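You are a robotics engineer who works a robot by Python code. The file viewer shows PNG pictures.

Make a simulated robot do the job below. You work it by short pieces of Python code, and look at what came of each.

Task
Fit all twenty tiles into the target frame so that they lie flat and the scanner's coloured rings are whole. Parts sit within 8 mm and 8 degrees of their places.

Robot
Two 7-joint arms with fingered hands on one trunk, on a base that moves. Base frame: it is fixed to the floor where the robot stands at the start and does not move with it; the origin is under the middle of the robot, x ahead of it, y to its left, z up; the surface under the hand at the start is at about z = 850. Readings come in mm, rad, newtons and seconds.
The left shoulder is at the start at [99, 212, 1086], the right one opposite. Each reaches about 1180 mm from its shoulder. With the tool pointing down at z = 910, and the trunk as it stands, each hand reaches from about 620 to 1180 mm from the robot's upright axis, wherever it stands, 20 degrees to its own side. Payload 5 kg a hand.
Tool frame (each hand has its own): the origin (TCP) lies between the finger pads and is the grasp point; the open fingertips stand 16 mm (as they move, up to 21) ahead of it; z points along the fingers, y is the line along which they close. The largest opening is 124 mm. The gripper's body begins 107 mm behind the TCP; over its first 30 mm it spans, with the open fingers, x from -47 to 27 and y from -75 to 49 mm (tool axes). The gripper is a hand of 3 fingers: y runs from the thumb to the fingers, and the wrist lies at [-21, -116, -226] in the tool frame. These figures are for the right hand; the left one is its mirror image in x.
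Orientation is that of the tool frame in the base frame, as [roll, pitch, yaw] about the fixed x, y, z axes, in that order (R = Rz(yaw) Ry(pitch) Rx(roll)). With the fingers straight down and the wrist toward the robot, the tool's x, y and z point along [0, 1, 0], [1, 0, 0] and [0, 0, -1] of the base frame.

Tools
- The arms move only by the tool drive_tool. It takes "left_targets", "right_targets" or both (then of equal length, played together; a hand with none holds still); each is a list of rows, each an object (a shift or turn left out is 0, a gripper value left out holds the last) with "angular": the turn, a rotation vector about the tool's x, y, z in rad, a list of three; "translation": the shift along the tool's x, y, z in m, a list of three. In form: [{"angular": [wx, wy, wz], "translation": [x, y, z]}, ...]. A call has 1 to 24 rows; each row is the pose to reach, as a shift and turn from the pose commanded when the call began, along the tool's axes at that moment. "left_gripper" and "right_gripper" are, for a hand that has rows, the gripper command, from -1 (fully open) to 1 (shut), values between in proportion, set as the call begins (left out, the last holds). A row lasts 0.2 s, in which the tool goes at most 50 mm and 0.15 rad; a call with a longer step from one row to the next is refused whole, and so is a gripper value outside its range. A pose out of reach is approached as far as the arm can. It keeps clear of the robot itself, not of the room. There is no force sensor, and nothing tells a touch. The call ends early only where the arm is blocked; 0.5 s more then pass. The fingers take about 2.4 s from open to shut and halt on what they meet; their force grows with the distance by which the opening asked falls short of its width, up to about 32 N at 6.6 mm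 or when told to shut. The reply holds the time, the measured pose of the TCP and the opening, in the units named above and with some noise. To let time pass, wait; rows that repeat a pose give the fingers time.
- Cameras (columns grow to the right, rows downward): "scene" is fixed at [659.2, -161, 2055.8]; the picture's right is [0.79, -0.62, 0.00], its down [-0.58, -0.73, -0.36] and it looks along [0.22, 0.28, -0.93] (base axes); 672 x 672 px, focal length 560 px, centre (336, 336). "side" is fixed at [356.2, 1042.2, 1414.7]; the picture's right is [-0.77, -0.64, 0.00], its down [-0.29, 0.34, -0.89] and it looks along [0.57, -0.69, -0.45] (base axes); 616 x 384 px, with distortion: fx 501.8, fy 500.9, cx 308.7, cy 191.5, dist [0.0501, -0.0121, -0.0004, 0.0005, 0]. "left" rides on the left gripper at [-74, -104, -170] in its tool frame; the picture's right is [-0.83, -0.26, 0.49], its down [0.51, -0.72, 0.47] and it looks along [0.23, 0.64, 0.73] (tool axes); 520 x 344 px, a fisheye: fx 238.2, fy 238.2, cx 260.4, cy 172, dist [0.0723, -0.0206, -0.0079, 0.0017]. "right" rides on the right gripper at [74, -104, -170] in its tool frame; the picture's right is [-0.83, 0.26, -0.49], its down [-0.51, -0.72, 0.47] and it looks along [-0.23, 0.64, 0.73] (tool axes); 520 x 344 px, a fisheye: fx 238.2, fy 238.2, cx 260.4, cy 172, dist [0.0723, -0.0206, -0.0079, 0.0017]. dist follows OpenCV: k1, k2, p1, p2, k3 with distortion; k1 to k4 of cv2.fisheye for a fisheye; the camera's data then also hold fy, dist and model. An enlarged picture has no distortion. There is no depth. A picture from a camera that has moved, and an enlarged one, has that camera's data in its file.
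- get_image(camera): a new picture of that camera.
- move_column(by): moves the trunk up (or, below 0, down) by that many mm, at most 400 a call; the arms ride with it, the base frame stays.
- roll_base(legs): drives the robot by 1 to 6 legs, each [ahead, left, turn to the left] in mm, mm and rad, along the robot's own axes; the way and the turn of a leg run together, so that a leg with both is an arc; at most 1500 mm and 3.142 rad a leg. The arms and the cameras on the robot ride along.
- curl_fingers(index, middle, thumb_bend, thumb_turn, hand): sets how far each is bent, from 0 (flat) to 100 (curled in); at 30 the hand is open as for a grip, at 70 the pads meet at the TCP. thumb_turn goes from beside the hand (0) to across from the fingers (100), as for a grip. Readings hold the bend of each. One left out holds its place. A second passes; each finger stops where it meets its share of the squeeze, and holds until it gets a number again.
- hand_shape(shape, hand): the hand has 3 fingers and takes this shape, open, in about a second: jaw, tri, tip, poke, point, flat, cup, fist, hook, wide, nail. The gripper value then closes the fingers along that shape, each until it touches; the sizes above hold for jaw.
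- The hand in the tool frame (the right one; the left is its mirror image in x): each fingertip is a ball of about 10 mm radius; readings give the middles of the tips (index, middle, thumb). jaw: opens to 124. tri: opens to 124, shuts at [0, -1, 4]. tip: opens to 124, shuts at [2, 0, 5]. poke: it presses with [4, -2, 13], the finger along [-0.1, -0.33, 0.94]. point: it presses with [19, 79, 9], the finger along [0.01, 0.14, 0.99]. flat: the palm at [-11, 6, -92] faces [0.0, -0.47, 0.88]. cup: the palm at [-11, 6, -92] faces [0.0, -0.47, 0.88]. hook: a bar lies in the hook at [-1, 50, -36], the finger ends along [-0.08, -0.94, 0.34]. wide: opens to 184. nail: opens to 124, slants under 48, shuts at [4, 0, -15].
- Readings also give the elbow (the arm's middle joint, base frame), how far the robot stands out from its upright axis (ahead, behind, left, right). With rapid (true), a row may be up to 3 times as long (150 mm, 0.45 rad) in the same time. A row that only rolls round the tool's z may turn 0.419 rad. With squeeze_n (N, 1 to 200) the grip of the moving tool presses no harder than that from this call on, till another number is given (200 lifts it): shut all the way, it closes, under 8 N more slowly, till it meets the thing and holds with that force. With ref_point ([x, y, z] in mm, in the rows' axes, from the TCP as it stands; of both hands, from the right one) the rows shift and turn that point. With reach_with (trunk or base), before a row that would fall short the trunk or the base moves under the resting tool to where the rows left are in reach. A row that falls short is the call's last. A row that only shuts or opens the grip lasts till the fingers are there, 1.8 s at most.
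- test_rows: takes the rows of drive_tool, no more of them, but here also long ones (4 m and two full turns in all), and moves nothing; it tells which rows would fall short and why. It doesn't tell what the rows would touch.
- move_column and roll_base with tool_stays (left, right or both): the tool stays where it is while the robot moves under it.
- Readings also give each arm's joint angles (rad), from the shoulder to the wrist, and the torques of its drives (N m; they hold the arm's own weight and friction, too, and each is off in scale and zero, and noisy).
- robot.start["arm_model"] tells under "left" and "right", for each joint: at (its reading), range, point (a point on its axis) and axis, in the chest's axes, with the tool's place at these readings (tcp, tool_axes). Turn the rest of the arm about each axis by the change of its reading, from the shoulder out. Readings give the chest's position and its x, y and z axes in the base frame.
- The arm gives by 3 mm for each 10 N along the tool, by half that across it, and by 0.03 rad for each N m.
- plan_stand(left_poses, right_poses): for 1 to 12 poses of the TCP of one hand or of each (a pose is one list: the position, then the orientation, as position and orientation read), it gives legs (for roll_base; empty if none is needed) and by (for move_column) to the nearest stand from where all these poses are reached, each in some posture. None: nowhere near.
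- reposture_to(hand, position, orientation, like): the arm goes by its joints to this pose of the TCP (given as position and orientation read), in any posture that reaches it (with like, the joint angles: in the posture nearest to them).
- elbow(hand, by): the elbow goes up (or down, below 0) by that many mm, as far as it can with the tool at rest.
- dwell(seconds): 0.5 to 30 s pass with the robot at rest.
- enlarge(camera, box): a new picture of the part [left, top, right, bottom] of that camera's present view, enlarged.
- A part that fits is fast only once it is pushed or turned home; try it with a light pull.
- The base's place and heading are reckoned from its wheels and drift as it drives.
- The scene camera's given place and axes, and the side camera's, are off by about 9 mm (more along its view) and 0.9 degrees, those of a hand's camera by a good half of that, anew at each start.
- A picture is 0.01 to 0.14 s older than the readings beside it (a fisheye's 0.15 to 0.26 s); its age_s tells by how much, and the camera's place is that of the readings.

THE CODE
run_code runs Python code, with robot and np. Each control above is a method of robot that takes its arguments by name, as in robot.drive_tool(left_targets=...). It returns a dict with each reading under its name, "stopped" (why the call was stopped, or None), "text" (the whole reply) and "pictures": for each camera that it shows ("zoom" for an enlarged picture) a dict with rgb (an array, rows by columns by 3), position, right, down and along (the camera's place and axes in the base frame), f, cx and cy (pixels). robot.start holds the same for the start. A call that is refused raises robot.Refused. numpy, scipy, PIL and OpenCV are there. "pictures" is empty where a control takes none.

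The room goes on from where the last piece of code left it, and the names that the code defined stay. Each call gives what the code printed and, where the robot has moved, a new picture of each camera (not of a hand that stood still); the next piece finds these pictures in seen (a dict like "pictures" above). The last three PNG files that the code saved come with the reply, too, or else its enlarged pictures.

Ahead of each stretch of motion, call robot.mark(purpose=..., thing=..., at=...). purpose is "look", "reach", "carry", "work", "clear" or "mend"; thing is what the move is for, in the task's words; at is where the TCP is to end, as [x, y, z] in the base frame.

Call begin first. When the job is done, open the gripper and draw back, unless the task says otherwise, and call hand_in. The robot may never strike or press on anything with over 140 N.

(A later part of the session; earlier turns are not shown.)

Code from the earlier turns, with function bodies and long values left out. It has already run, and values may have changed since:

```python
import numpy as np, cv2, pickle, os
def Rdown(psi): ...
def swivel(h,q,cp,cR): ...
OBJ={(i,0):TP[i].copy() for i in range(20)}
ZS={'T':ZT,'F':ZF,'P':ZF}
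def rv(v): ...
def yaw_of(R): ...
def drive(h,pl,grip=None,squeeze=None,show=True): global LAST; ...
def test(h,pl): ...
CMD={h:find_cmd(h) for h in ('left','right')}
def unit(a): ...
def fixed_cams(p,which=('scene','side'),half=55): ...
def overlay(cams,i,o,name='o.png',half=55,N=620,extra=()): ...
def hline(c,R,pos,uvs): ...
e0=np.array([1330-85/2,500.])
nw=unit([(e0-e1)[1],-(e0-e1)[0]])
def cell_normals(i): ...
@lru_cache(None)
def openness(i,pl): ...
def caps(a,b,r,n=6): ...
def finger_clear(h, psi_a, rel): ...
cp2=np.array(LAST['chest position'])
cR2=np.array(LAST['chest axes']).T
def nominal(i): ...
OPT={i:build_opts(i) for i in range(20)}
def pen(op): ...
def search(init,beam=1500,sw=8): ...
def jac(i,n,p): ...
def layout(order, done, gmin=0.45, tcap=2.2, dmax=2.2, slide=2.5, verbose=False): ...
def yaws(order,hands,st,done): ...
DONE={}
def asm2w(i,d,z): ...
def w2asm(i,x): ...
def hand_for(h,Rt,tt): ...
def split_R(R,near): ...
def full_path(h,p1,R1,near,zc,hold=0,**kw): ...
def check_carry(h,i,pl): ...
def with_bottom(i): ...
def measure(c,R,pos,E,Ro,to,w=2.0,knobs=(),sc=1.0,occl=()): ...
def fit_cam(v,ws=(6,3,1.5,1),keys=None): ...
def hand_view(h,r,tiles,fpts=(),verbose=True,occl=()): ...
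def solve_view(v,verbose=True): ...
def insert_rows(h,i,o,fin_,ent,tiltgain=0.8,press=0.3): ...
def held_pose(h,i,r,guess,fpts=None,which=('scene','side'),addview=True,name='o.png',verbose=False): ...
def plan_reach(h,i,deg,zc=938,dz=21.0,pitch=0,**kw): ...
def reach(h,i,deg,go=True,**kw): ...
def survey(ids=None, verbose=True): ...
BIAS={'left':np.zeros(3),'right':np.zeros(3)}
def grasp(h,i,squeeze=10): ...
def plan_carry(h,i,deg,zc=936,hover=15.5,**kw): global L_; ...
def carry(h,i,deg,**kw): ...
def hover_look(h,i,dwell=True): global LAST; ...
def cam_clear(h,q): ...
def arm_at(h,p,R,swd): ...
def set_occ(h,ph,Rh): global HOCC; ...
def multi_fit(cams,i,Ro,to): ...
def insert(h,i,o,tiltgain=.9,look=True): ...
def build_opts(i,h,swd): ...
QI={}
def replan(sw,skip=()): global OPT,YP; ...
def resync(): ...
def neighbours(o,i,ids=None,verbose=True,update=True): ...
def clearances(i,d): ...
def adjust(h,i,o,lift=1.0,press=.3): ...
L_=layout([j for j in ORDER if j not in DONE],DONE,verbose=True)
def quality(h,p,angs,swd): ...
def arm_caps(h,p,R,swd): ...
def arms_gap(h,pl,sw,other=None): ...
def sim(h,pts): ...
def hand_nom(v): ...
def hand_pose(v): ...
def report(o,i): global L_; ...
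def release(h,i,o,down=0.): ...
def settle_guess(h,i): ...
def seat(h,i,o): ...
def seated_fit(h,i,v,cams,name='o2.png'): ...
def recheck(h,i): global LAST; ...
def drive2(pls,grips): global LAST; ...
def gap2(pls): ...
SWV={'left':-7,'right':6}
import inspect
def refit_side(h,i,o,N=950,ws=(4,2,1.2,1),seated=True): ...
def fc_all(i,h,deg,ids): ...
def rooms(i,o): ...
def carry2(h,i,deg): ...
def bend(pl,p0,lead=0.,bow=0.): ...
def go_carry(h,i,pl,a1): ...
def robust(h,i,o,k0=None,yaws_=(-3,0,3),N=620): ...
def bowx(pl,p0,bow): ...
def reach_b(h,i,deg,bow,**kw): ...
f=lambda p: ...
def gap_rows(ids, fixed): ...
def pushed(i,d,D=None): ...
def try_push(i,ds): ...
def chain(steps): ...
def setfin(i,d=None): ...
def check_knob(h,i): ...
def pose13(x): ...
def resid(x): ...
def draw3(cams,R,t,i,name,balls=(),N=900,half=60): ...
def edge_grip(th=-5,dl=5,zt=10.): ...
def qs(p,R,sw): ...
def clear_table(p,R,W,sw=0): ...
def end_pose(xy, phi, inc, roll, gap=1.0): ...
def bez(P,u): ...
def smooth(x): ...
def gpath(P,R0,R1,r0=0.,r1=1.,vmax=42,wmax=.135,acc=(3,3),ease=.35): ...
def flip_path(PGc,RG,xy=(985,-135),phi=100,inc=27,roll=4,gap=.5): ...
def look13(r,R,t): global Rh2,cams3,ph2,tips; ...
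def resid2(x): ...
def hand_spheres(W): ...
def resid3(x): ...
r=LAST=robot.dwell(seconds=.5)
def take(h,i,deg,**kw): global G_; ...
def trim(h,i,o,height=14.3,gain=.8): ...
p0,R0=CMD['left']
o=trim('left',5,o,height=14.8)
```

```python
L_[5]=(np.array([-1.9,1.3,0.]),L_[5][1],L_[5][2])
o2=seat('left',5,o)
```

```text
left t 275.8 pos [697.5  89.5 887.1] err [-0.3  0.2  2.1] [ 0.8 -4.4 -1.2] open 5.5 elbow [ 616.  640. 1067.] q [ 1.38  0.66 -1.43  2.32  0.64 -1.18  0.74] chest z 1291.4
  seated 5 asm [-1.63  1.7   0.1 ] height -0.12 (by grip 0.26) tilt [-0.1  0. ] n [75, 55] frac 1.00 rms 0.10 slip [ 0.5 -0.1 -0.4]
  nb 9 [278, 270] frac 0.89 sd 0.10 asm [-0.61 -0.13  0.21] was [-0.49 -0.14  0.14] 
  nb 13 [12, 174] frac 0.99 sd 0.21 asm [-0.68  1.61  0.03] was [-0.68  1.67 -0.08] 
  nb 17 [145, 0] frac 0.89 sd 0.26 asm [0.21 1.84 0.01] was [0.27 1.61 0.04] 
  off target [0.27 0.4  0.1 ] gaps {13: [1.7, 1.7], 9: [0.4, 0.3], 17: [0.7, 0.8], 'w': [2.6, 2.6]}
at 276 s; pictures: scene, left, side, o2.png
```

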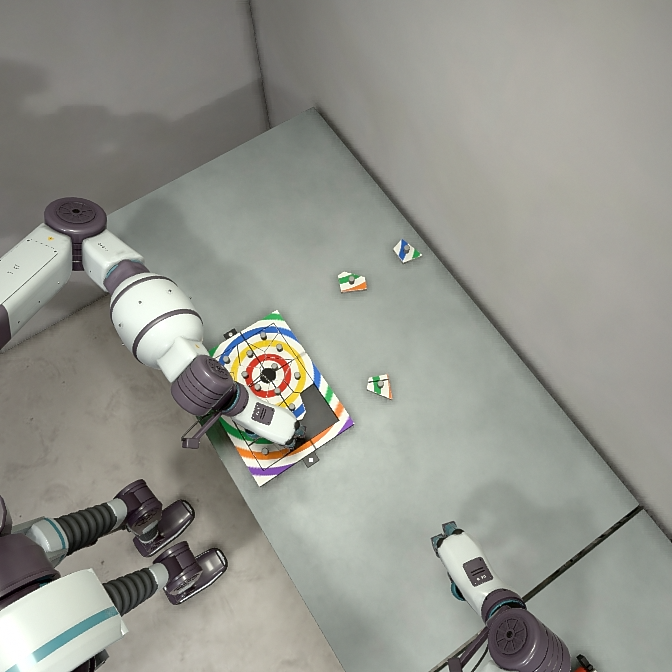

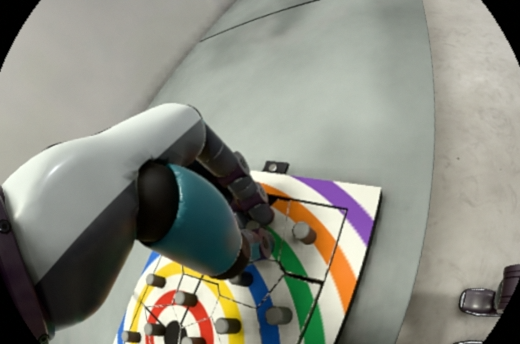

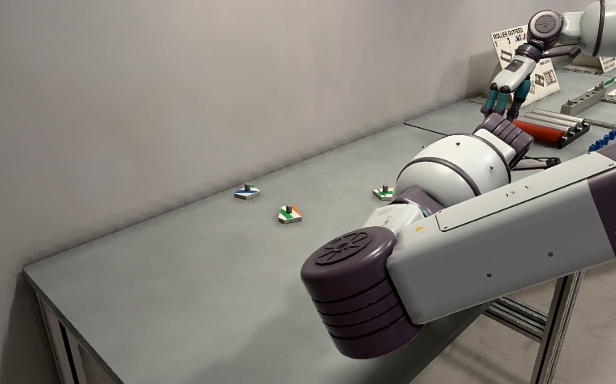

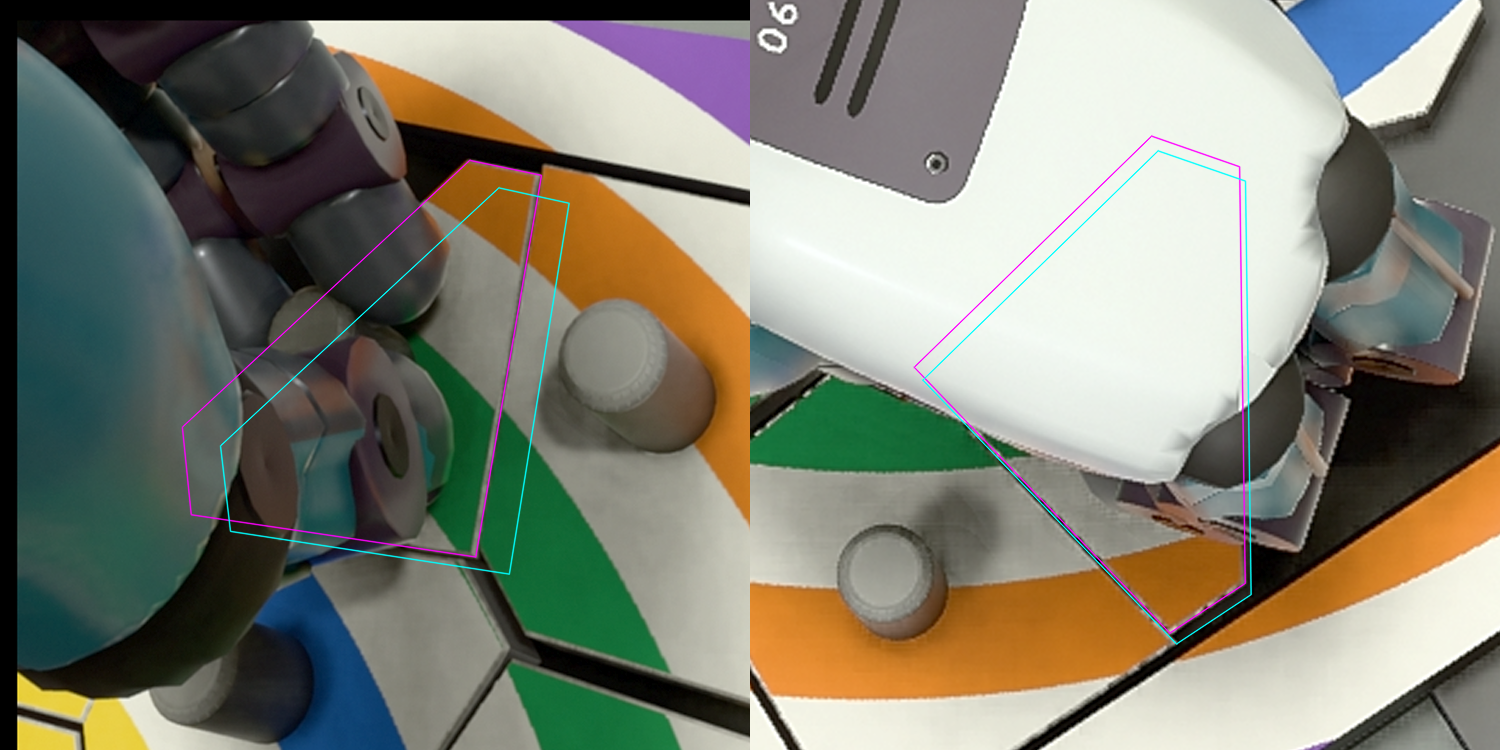

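```python
q=np.array(LAST['left_joint angles']); SWV['left']=np.degrees(swivel('left',q,cp2,cR2)); print(SWV)
replan({'left':SWV['left'],'right':10},skip=[5])
for i in (10,4,7): print(i,[(round(np.degrees(a)),round(np.degrees(b)),np.round(QI[i,h,round(a,3),round(b,3)],2).tolist()) for h,a,b,c,fc in OPT[i] if -65<np.degrees(a)<50])
pl,a=plan_reach('left',10,-22,dz=19); print(len(pl),test('left',pl),arms_gap('left',pl,SWV))
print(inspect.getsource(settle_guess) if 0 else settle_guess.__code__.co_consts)
```

```text
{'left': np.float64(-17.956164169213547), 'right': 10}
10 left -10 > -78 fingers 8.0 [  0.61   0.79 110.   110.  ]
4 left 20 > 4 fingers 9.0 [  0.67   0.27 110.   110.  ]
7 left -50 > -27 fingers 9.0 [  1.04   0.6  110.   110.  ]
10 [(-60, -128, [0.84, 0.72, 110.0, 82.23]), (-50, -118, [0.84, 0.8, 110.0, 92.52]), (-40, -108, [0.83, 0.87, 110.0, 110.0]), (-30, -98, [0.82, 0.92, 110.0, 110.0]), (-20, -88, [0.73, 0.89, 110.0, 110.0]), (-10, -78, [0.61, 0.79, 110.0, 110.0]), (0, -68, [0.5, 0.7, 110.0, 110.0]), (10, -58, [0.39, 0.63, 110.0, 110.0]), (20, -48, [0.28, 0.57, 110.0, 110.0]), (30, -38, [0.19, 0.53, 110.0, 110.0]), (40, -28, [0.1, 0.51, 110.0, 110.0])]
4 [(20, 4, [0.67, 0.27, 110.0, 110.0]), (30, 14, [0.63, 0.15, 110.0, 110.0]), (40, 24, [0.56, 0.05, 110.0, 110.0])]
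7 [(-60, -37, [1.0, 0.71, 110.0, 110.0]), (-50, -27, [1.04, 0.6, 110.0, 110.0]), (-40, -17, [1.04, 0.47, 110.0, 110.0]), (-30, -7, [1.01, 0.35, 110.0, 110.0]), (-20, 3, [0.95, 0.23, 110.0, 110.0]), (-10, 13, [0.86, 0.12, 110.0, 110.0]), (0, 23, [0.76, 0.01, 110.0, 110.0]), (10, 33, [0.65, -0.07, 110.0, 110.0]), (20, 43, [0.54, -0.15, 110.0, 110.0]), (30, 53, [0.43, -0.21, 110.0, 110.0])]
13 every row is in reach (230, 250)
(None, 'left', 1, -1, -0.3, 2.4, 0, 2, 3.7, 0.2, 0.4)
at 276 s; pictures: scene, side
```

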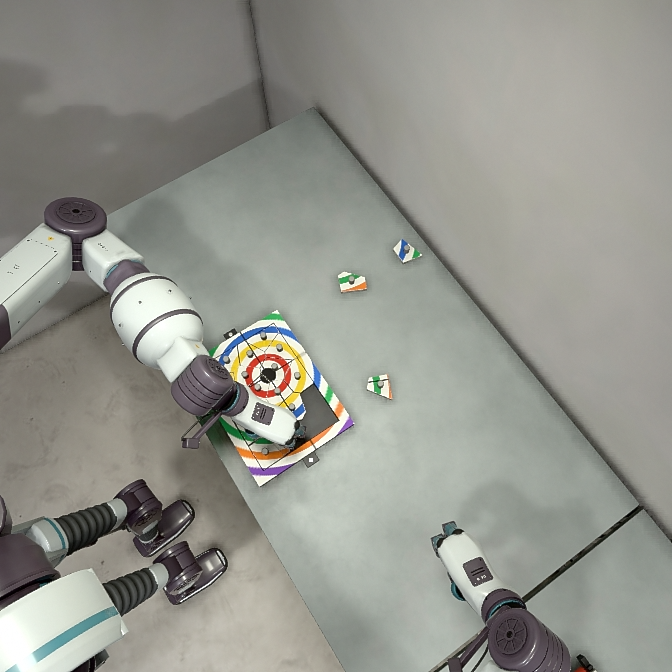

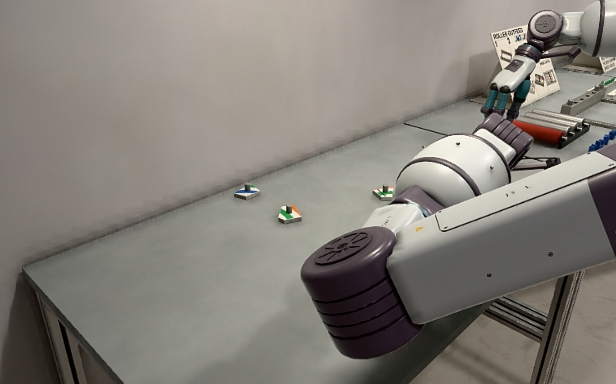

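```python
release('left',5,o2)
r=reach('left',10,-24,dz=19); survey([5,9,17,18,13]); k=check_knob('left',10)
```

```text
reach left 10 13 rows; every row is in reach
left t 280.5 pos [941.1  44.4 882.9] err [1.1 0.6 1.4] [-2.5  1.8 -1.9] open 20.0 elbow [ 689.  527. 1077.] q [ 1.48  0.39 -1.35  1.75  0.63 -1.25  0.92] chest z 1290.8
  placed 5 241 0.13 moved [-0.21 -0.16  0.32] asm [-1.82  1.53  0.43]
  placed 9 289 0.10 moved [-0.05 -0.09  0.  ] asm [-0.65 -0.22  0.22]
  placed 17 224 0.12 moved [-0.15 -0.44  0.06] asm [0.1  1.4  0.08]
  placed 18 215 0.08 moved [-0.  0. -0.] asm [ 0.55  2.24 -0.47]
  placed 13 278 0.13 moved [ 0.02 -0.04  0.15] asm [-0.65  1.57  0.18]
  knob in tool [ 2.1 -0.2 19.6] model [ 3.4 -1.4 19.2] n [123] frac 0.92 swivel -20 cam [-74.  82.]
at 281 s; pictures: scene, left, side, k.png
```

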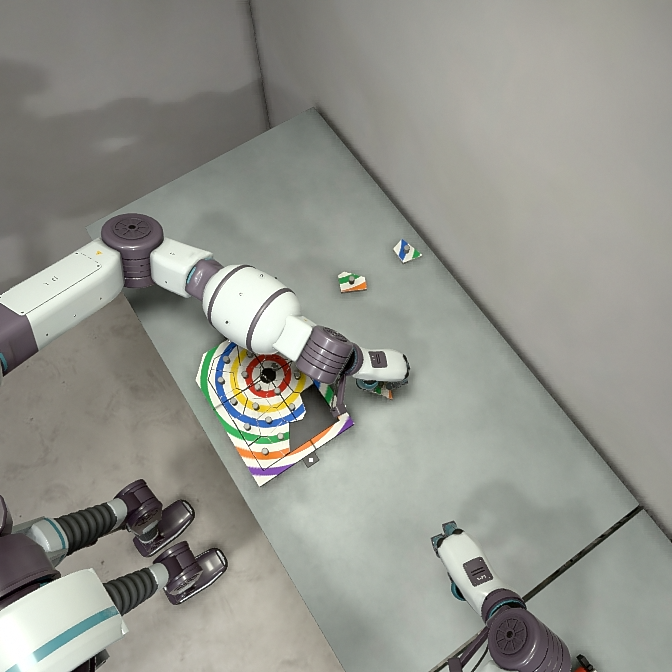

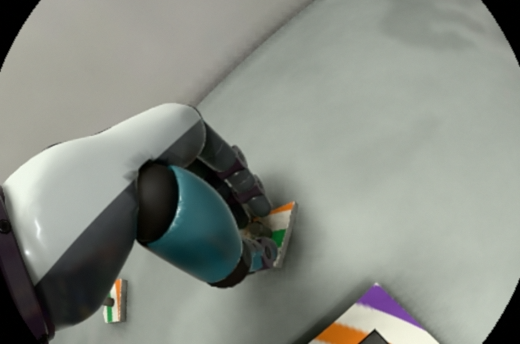

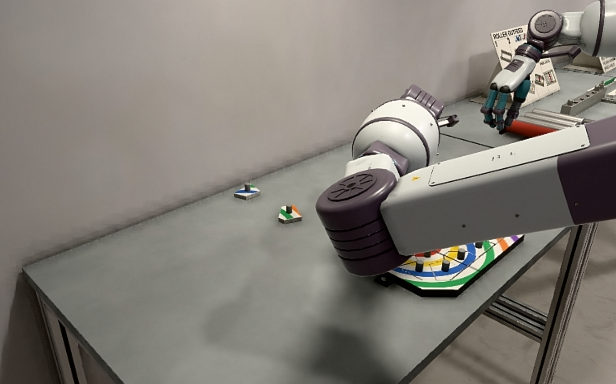

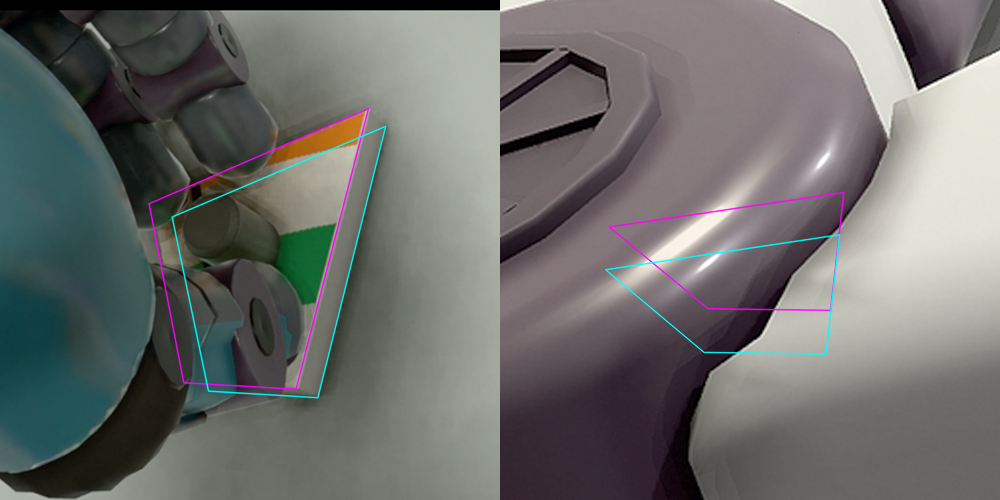

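```python
o=take('left',10,-92)
```

```text
tips [[-7.4, 15.1, 3.5], [15.8, 10.5, 3.1], [0.7, -12.0, 3.2]] opening 7.1
  in hand [ 2.1  3.6 20.1] tilt [-1.3 -0.1] turned -2.6 shift [ 3.9 -3.3 -1.2] n [119] frac 1.00
10:1.8 4:1.6 7:1.7
carry left 10 14 rows to -92 deg; clear 12.5; every row is in reach final [-1.21  0.84  0.03] entry [-1.07  0.84]
  arms, wall (236, 250)
left t 285.6 pos [735.4  76.1 905. ] err [-0.6  0.1  0.7] [-0.9 -3.2 -3.9] open 6.1 elbow [ 649.  632. 1112.] q [ 1.52  0.63 -1.42  2.06  1.37 -0.96 -0.27] chest z 1291.3
  swivel -13 cam [ 11. 110.]
BA rms 0.141 Z {'T': np.float64(861.89), 'F': np.float64(867.84), 'P': np.float64(867.84)} sdZ 0.91 sc 0.9973 F [762.46 217.96] -4.81 [0.23 0.22]
  tile 10 t [739.69  73.76 885.43] yaw -13.64 tilt [ 2.16 -3.24] n [112] frac 1.00 rms 0.04 sd [0.4  0.49 0.28] [0.12 0.19 0.39]
  tile 10 t [739.66  73.78 885.49] yaw -13.72 tilt [ 2.08 -3.17] n [113, 35, 0] frac 0.99 rms 0.09 sd [0.29 0.41 0.16] [0.08 0.08 0.2 ]
  frame pts 540 nz [-0.9  0.9 -1.2 -0.7  0.6  0.3] in hand [ 2.3  2.  19.1] [-3.2  4.6] asm [ 0.63  2.61 -8.91] height 17.64
  nb 5 [198, 146] frac 1.00 sd 0.14 asm [-1.72  1.53  0.46] was [-1.82  1.53  0.43] 
  nb 13 [259, 0] frac 0.99 sd 0.16 asm [-0.49  1.73  0.15] was [-0.65  1.57  0.18] 
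  entry [-0.82  0.91  0.03] room 1.8 final [-1.27  0.91  0.03] error [ 1.45  1.69 -8.94] tilt [ 2.1 -3.2] hand-only diff [ 0.03 -0.03 -0.06] true-cmd [1.6 0.8 0.2]
at 286 s; pictures: scene, left, side, g.png, o.png
```

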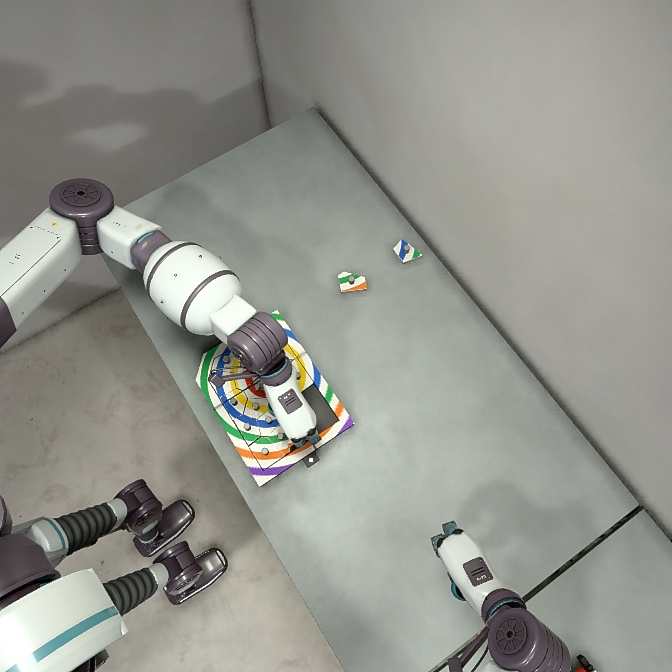

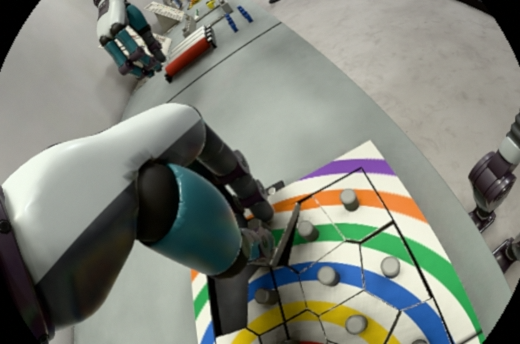

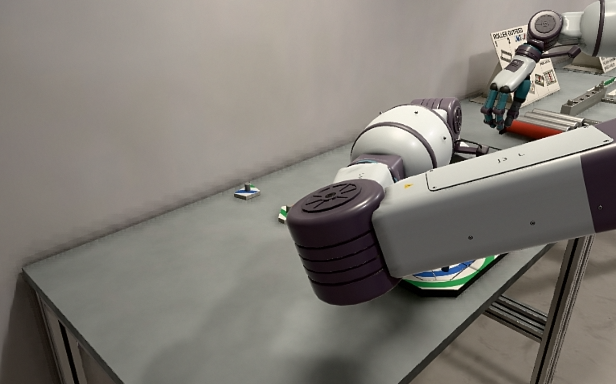

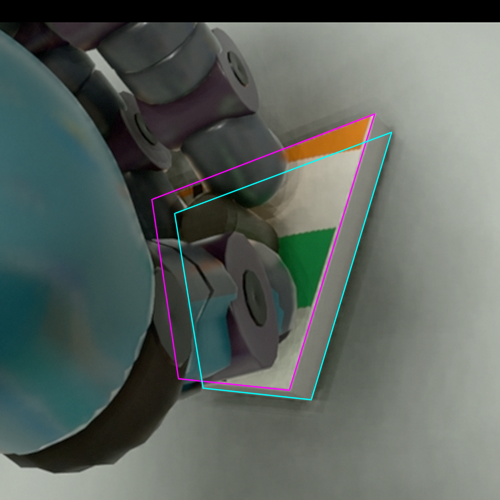

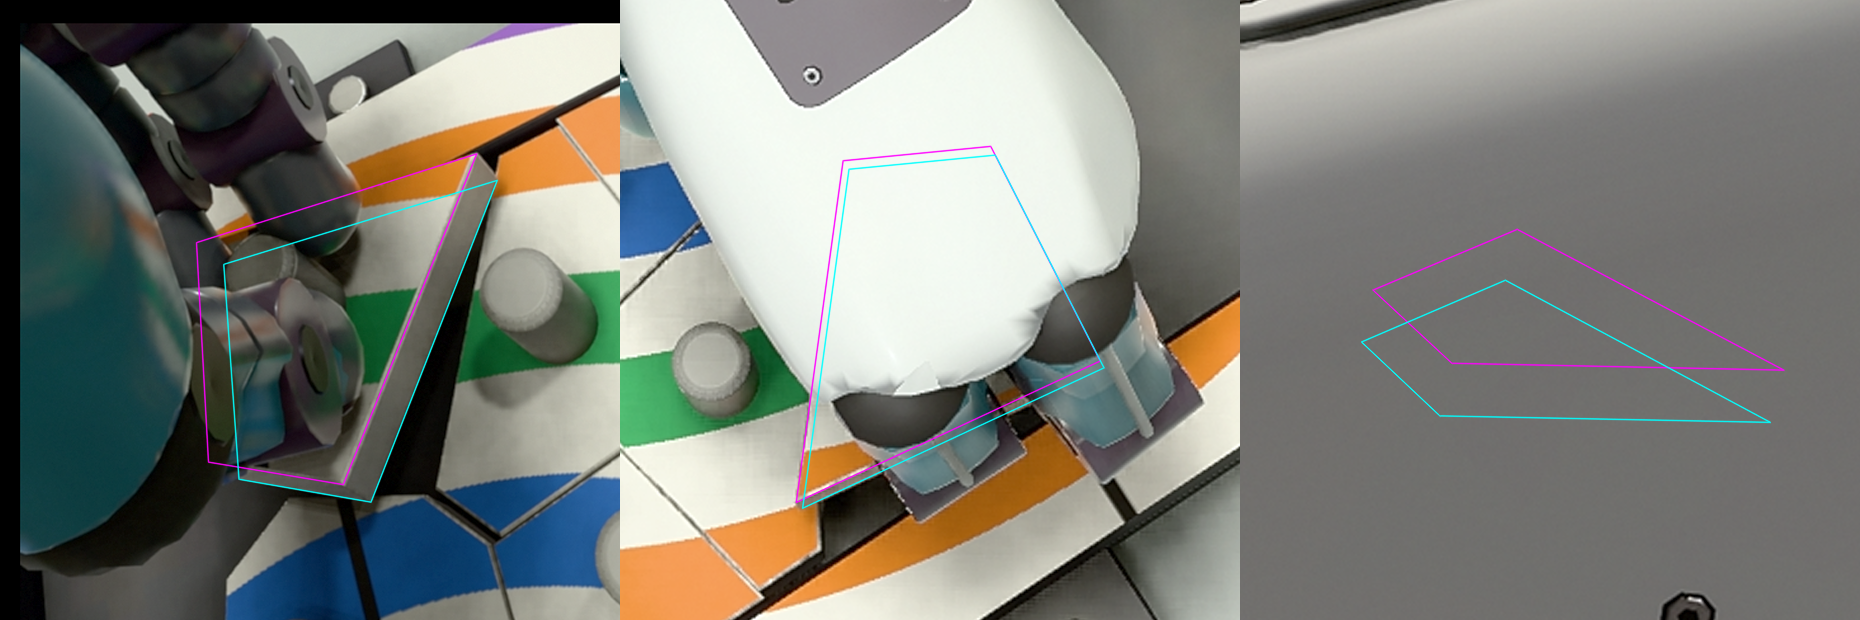

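```python
o=trim('left',10,o,height=14.8,gain=.9)
print(np.degrees(yaw_of(CMD['left'][1])),fc_all(10,'left',np.degrees(yaw_of(CMD['left'][1])),list(DONE)))
```

```text
left t 287.0 pos [735.6  75.1 901.7] err [0.7 0.5 0.1] [-1.8 -1.8 -2.7] open 4.0 elbow [ 640.  639. 1099.] q [ 1.48  0.66 -1.4   2.09  1.28 -0.92 -0.09] chest z 1291.3
BA rms 0.141 Z {'T': np.float64(861.84), 'F': np.float64(867.79), 'P': np.float64(867.79)} sdZ 0.91 sc 0.9974 F [762.45 217.96] -4.81 [0.22 0.22]
  tile 10 t [736.76  71.84 885.22] yaw -3.83 tilt [-2.25  0.67] n [111] frac 0.97 rms 0.05 sd [1.32 1.43 1.03] [0.63 1.46 2.49]
  tile 10 t [736.91  71.41 884.53] yaw -4.33 tilt [-2.53  1.43] n [112, 81, 0] frac 0.97 rms 0.08 sd [0.28 0.33 0.16] [0.05 0.07 0.13]
  frame pts 497 nz [-0.8  0.4  0.   0.4  0.1  1.1] in hand [ 1.2  2.1 18. ] [-1.4  2.2] asm [-1.89  0.02  0.49] height 16.73
  nb 5 [208, 162] frac 1.00 sd 0.14 asm [-1.75  1.56  0.46] was [-1.72  1.53  0.46] 
  nb 13 [270, 0] frac 0.97 sd 0.16 asm [-0.47  1.72  0.1 ] was [-0.49  1.73  0.15] 
  entry [-0.86  0.92  0.03] room 1.8 final [-1.26  0.92  0.03] error [-1.04 -0.9   0.46] tilt [-2.5  1.4] hand-only diff [-0.15  0.43  0.69] true-cmd [1.3 0.3 0.8]
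-83.24471556743752 {17: 30.5, 13: 24.3, 9: 55.1, 5: 9.7}
at 287 s; pictures: scene, left, side, o.png
```

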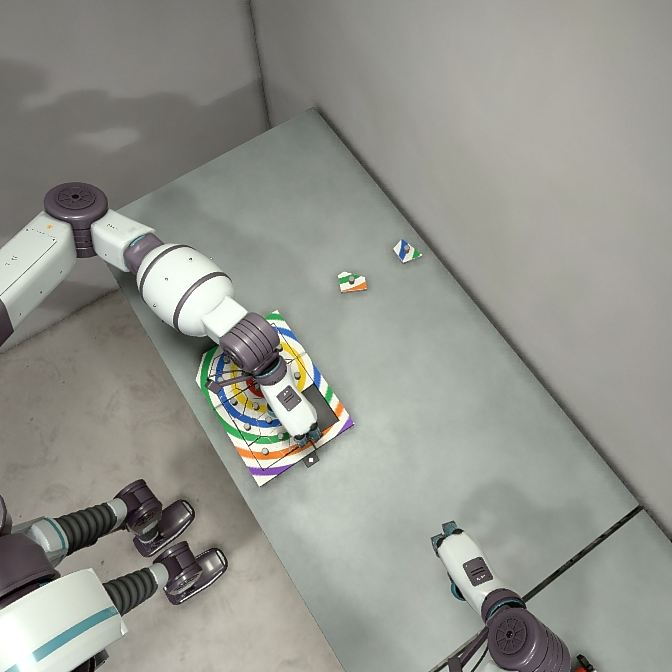

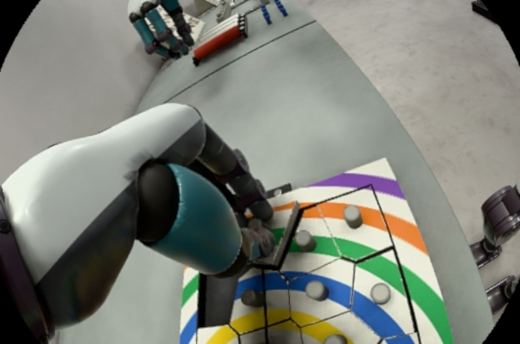

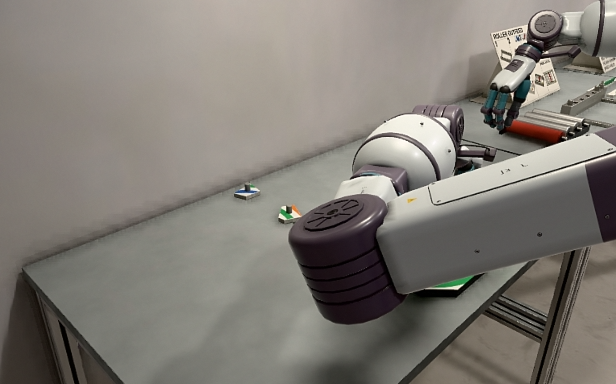

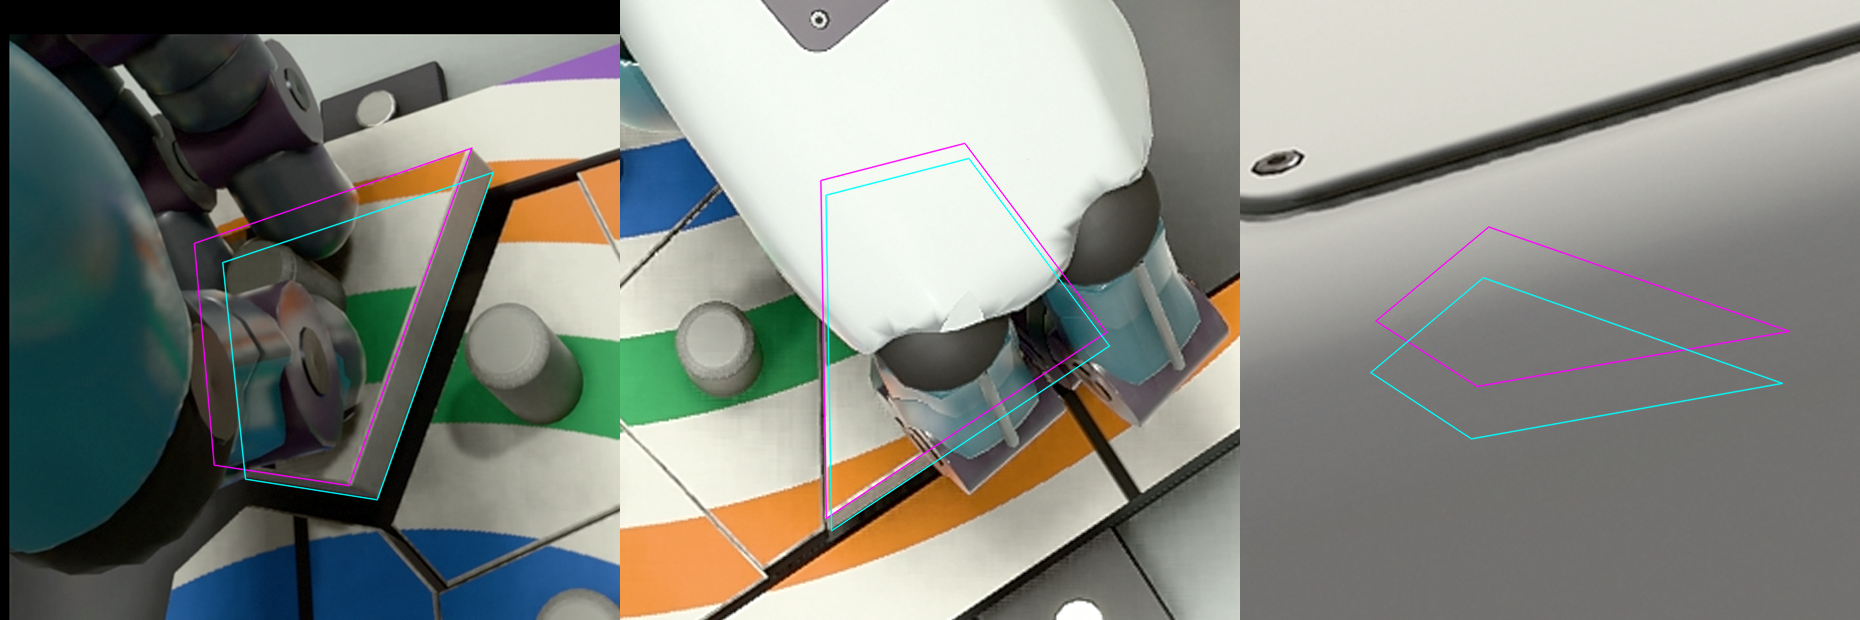

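```python
print(LAST['left_fingertips'],LAST['left_opening'])
oa=o
o=hover_look('left',10); report(o,10); print(LAST['left_fingertips'],LAST['left_opening'])
```

```text
[[-9.2, 14.0, 3.9], [15.4, 10.3, 5.0], [-0.4, -11.7, 2.5]] 6.0
BA rms 0.141 Z {'T': np.float64(861.79), 'F': np.float64(867.75), 'P': np.float64(867.75)} sdZ 0.91 sc 0.9974 F [762.43 217.95] -4.81 [0.22 0.22]
  tile 10 t [737.05  71.28 883.7 ] yaw -4.55 tilt [-2.4   1.83] n [121] frac 0.97 rms 0.04 sd [0.41 0.42 0.26] [0.12 0.2  0.39]
  tile 10 t [736.97  71.32 883.84] yaw -4.57 tilt [-2.18  1.89] n [110, 79, 0] frac 0.97 rms 0.07 sd [0.28 0.32 0.16] [0.05 0.07 0.13]
  frame pts 499 nz [-0.9  0.4 -0.1  0.4  0.3  1.1] in hand [ 1.4  2.2 18.5] [-1.   2.6] asm [-1.81 -0.04  0.24] height 16.09
  nb 5 [207, 161] frac 1.00 sd 0.14 asm [-1.75  1.56  0.46] was [-1.75  1.56  0.46] 
  nb 13 [270, 0] frac 0.97 sd 0.16 asm [-0.46  1.72  0.11] was [-0.47  1.72  0.1 ] 
  entry [-0.85  0.92  0.03] room 1.8 final [-1.26  0.92  0.03] error [-0.96 -0.97  0.21] tilt [-2.2  1.9] hand-only diff [ 0.08 -0.05 -0.14] true-cmd [1.2 0.4 0.6]
[[-9.2, 14.0, 3.9], [15.4, 10.3, 5.0], [-0.4, -11.7, 2.5]] 6.0
at 288 s; pictures: scene, side, o.png
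```

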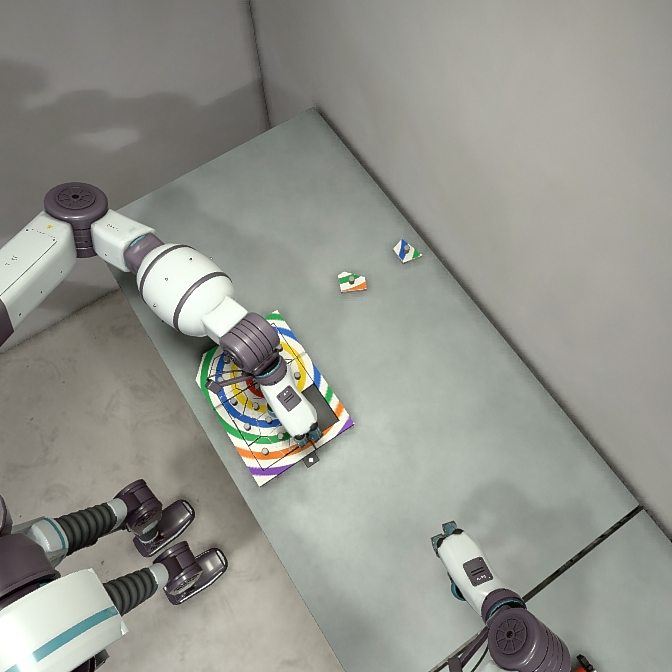

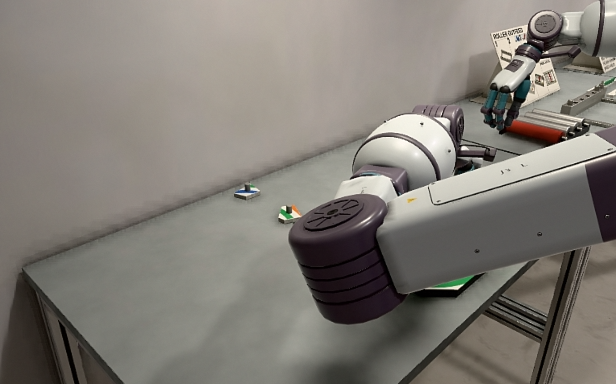

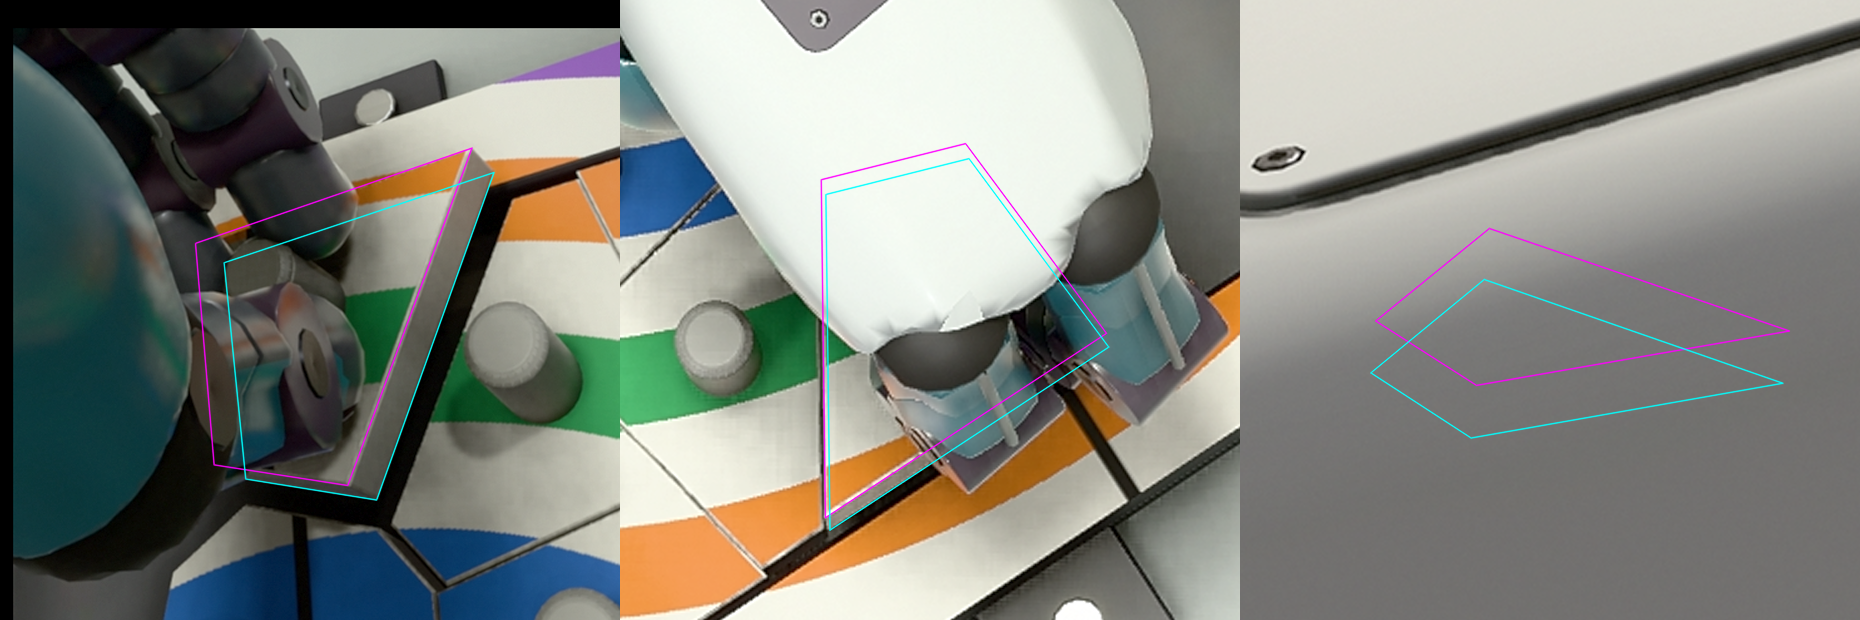

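```python
L_[10]=(np.array([-2.1,.9,0.]),L_[10][1],L_[10][2])
insert('left',10,o,tiltgain=.75,look=False); o2=recheck('left',10)
```

```text
left t 289.7 pos [734.   74.6 886.9] err [-0.3 -0.4  2.5] [-5.6  0.6  2.5] open 6.2 elbow [ 640.  635. 1091.] q [ 1.47  0.65 -1.42  2.08  1.22 -0.93 -0.08] chest z 1291.3
  seated 10 asm [-1.57  0.66  0.31] height -0.30 (by grip 0.19) tilt [-0.1  0.1] n [43, 51] frac 1.00 rms 0.05 slip [ 0.8 -0.1 -0.5]
  nb 5 [202, 175] frac 0.99 sd 0.13 asm [-1.77  1.58  0.42] was [-1.75  1.56  0.46] 
  nb 13 [233, 7] frac 0.93 sd 0.17 asm [-0.55  1.87  0.08] was [-0.46  1.72  0.11] 
  off target [ 0.53 -0.24  0.31] gaps {13: [2.4, 2.5], 5: [1.6, 1.7], 'w': [1.4, 1.7]}
at 290 s; pictures: scene, left, side, o2.png
```

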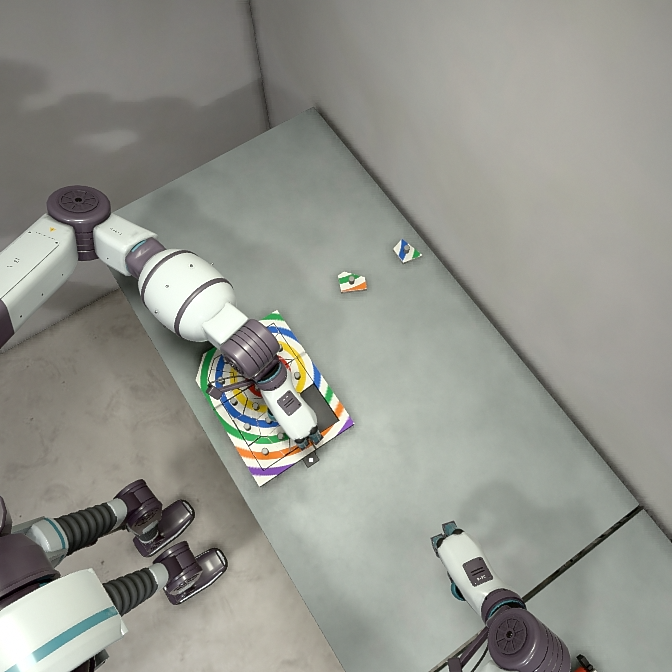

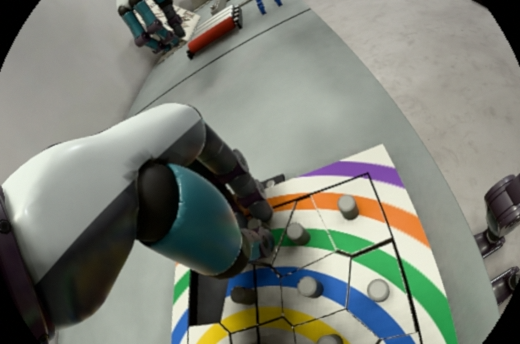

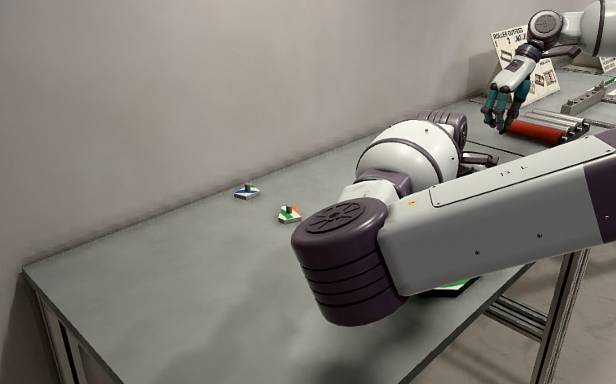

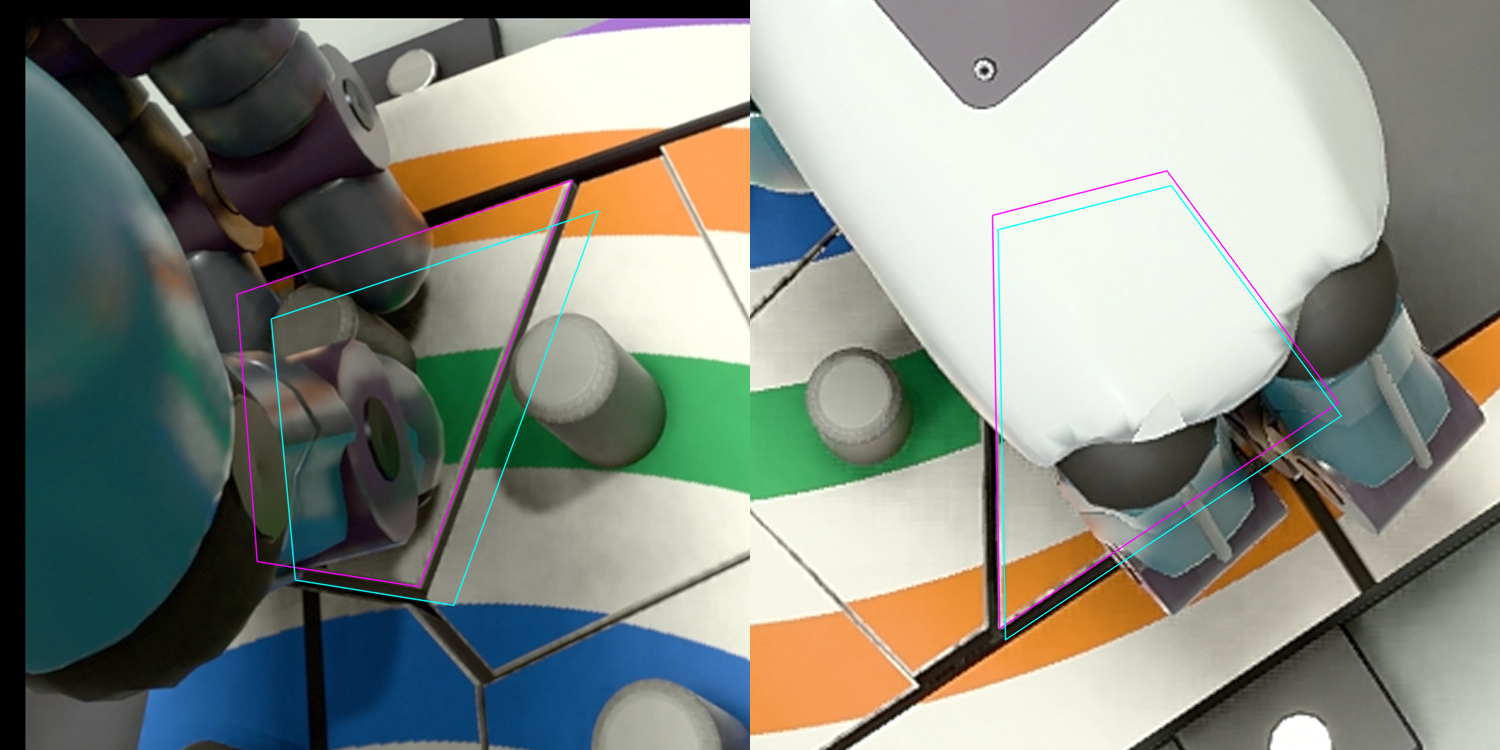

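```python
q=np.array(LAST['left_joint angles']); SWV['left']=np.degrees(swivel('left',q,cp2,cR2)); print(SWV)
def wall_clear(h,p,R,W):
    S=hand_spheres(W); 
    if h=='left': S[:,0]*=-1
    P=p+S[:,:3]@R.T; c=-(P[:,:2]-e0)@nw-S[:,3]; k=c.argmin(); return round(c[k],1),S[k].round().tolist()
print('tile 9 pick was',wall_clear('right',np.array([1171,-2,880.]),Rdown(np.radians(-38)),18))
for d in (-60,-45,-30,0,10,20,30,40):
    pl,a=plan_reach('left',4,d,dz=19); print(d,len(pl),test('left',pl)[:60],arms_gap('left',pl,SWV),wall_clear('left',*pl[-1],18),min(wall_clear('left',p,R,18)[0] for p,R in pl))
```

```text
{'left': np.float64(-14.549477445627712), 'right': 10}
tile 9 pick was (np.float64(15.1), [27.0, 49.0, -107.0, 2.0])
-60 19 every row is in reach (270, 16) (np.float64(-5.3), [47.0, 49.0, -107.0, 2.0]) -5.3
-45 19 every row is in reach (270, 10) (np.float64(-6.8), [47.0, 49.0, -107.0, 2.0]) -6.8
-30 19 every row is in reach (270, 6) (np.float64(-3.9), [47.0, 49.0, -107.0, 2.0]) -3.9
0 19 every row is in reach (270, 6) (np.float64(1.7), [-11.0, 41.0, -42.0, 17.0]) 1.7
10 19 every row is in reach (270, 8) (np.float64(0.4), [-11.0, 41.0, -42.0, 17.0]) 0.4
20 20 every row is in reach (270, 11) (np.float64(0.2), [-11.0, 41.0, -42.0, 17.0]) 0.2
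30 21 every row is in reach (270, 14) (np.float64(0.6), [-27.0, 49.0, -107.0, 2.0]) 0.6
40 22 every row is in reach (269, 14) (np.float64(1.7), [-27.0, 49.0, -107.0, 2.0]) 1.7
at 290 s; pictures: scene, side
```

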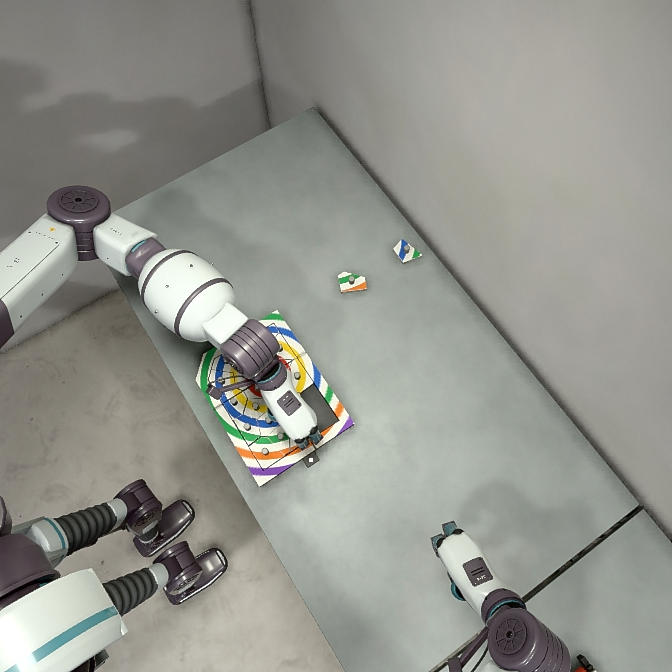

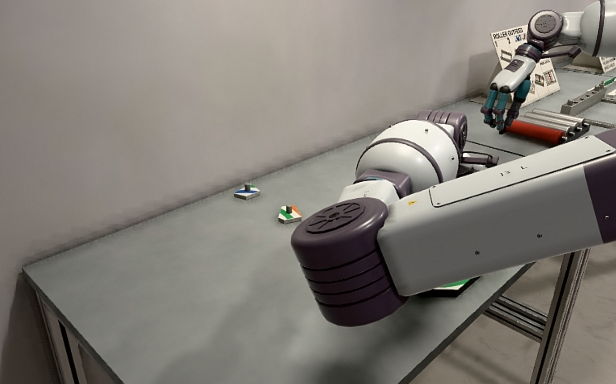

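```python
for pt in (5,-5):
    pl,a=plan_reach('left',4,25,dz=19.6,pitch=pt); p,R=pl[-1]
    print(pt,R[:,2].round(3),((np.r_[OBJ[4,0][:2],ZS['T']]-p-BIAS['left'])@R).round(1),((np.r_[OBJ[4,0][:2],ZS['T']+15]-p-BIAS['left'])@R).round(1),len(pl),test('left',pl)[:60],arms_gap('left',pl,SWV),wall_clear('left',p,R,18),min(wall_clear('left',p,R,18)[0] for p,R in pl))
z=robot.enlarge(camera='side',box=[200,140,300,220])['pictures']['zoom']
z2=robot.enlarge(camera='scene',box=[370,205,460,295])['pictures']['zoom']
```

```text
5 [-0.079 -0.037 -0.996] [ 4.   3.2 19.5] [4.  1.9 4.6] 20 every row is in reach (270, 6) (np.float64(-10.0), [-27.0, 49.0, -137.0, 2.0]) -10.0
-5 [ 0.079  0.037 -0.996] [ 4.   0.8 19.5] [4.  2.1 4.6] 20 every row is in reach (270, 17) (np.float64(4.4), [-11.0, 41.0, -42.0, 17.0]) 4.4
at 290 s; pictures: scene, side, 1656_zoom.png, 1657_zoom.png
```

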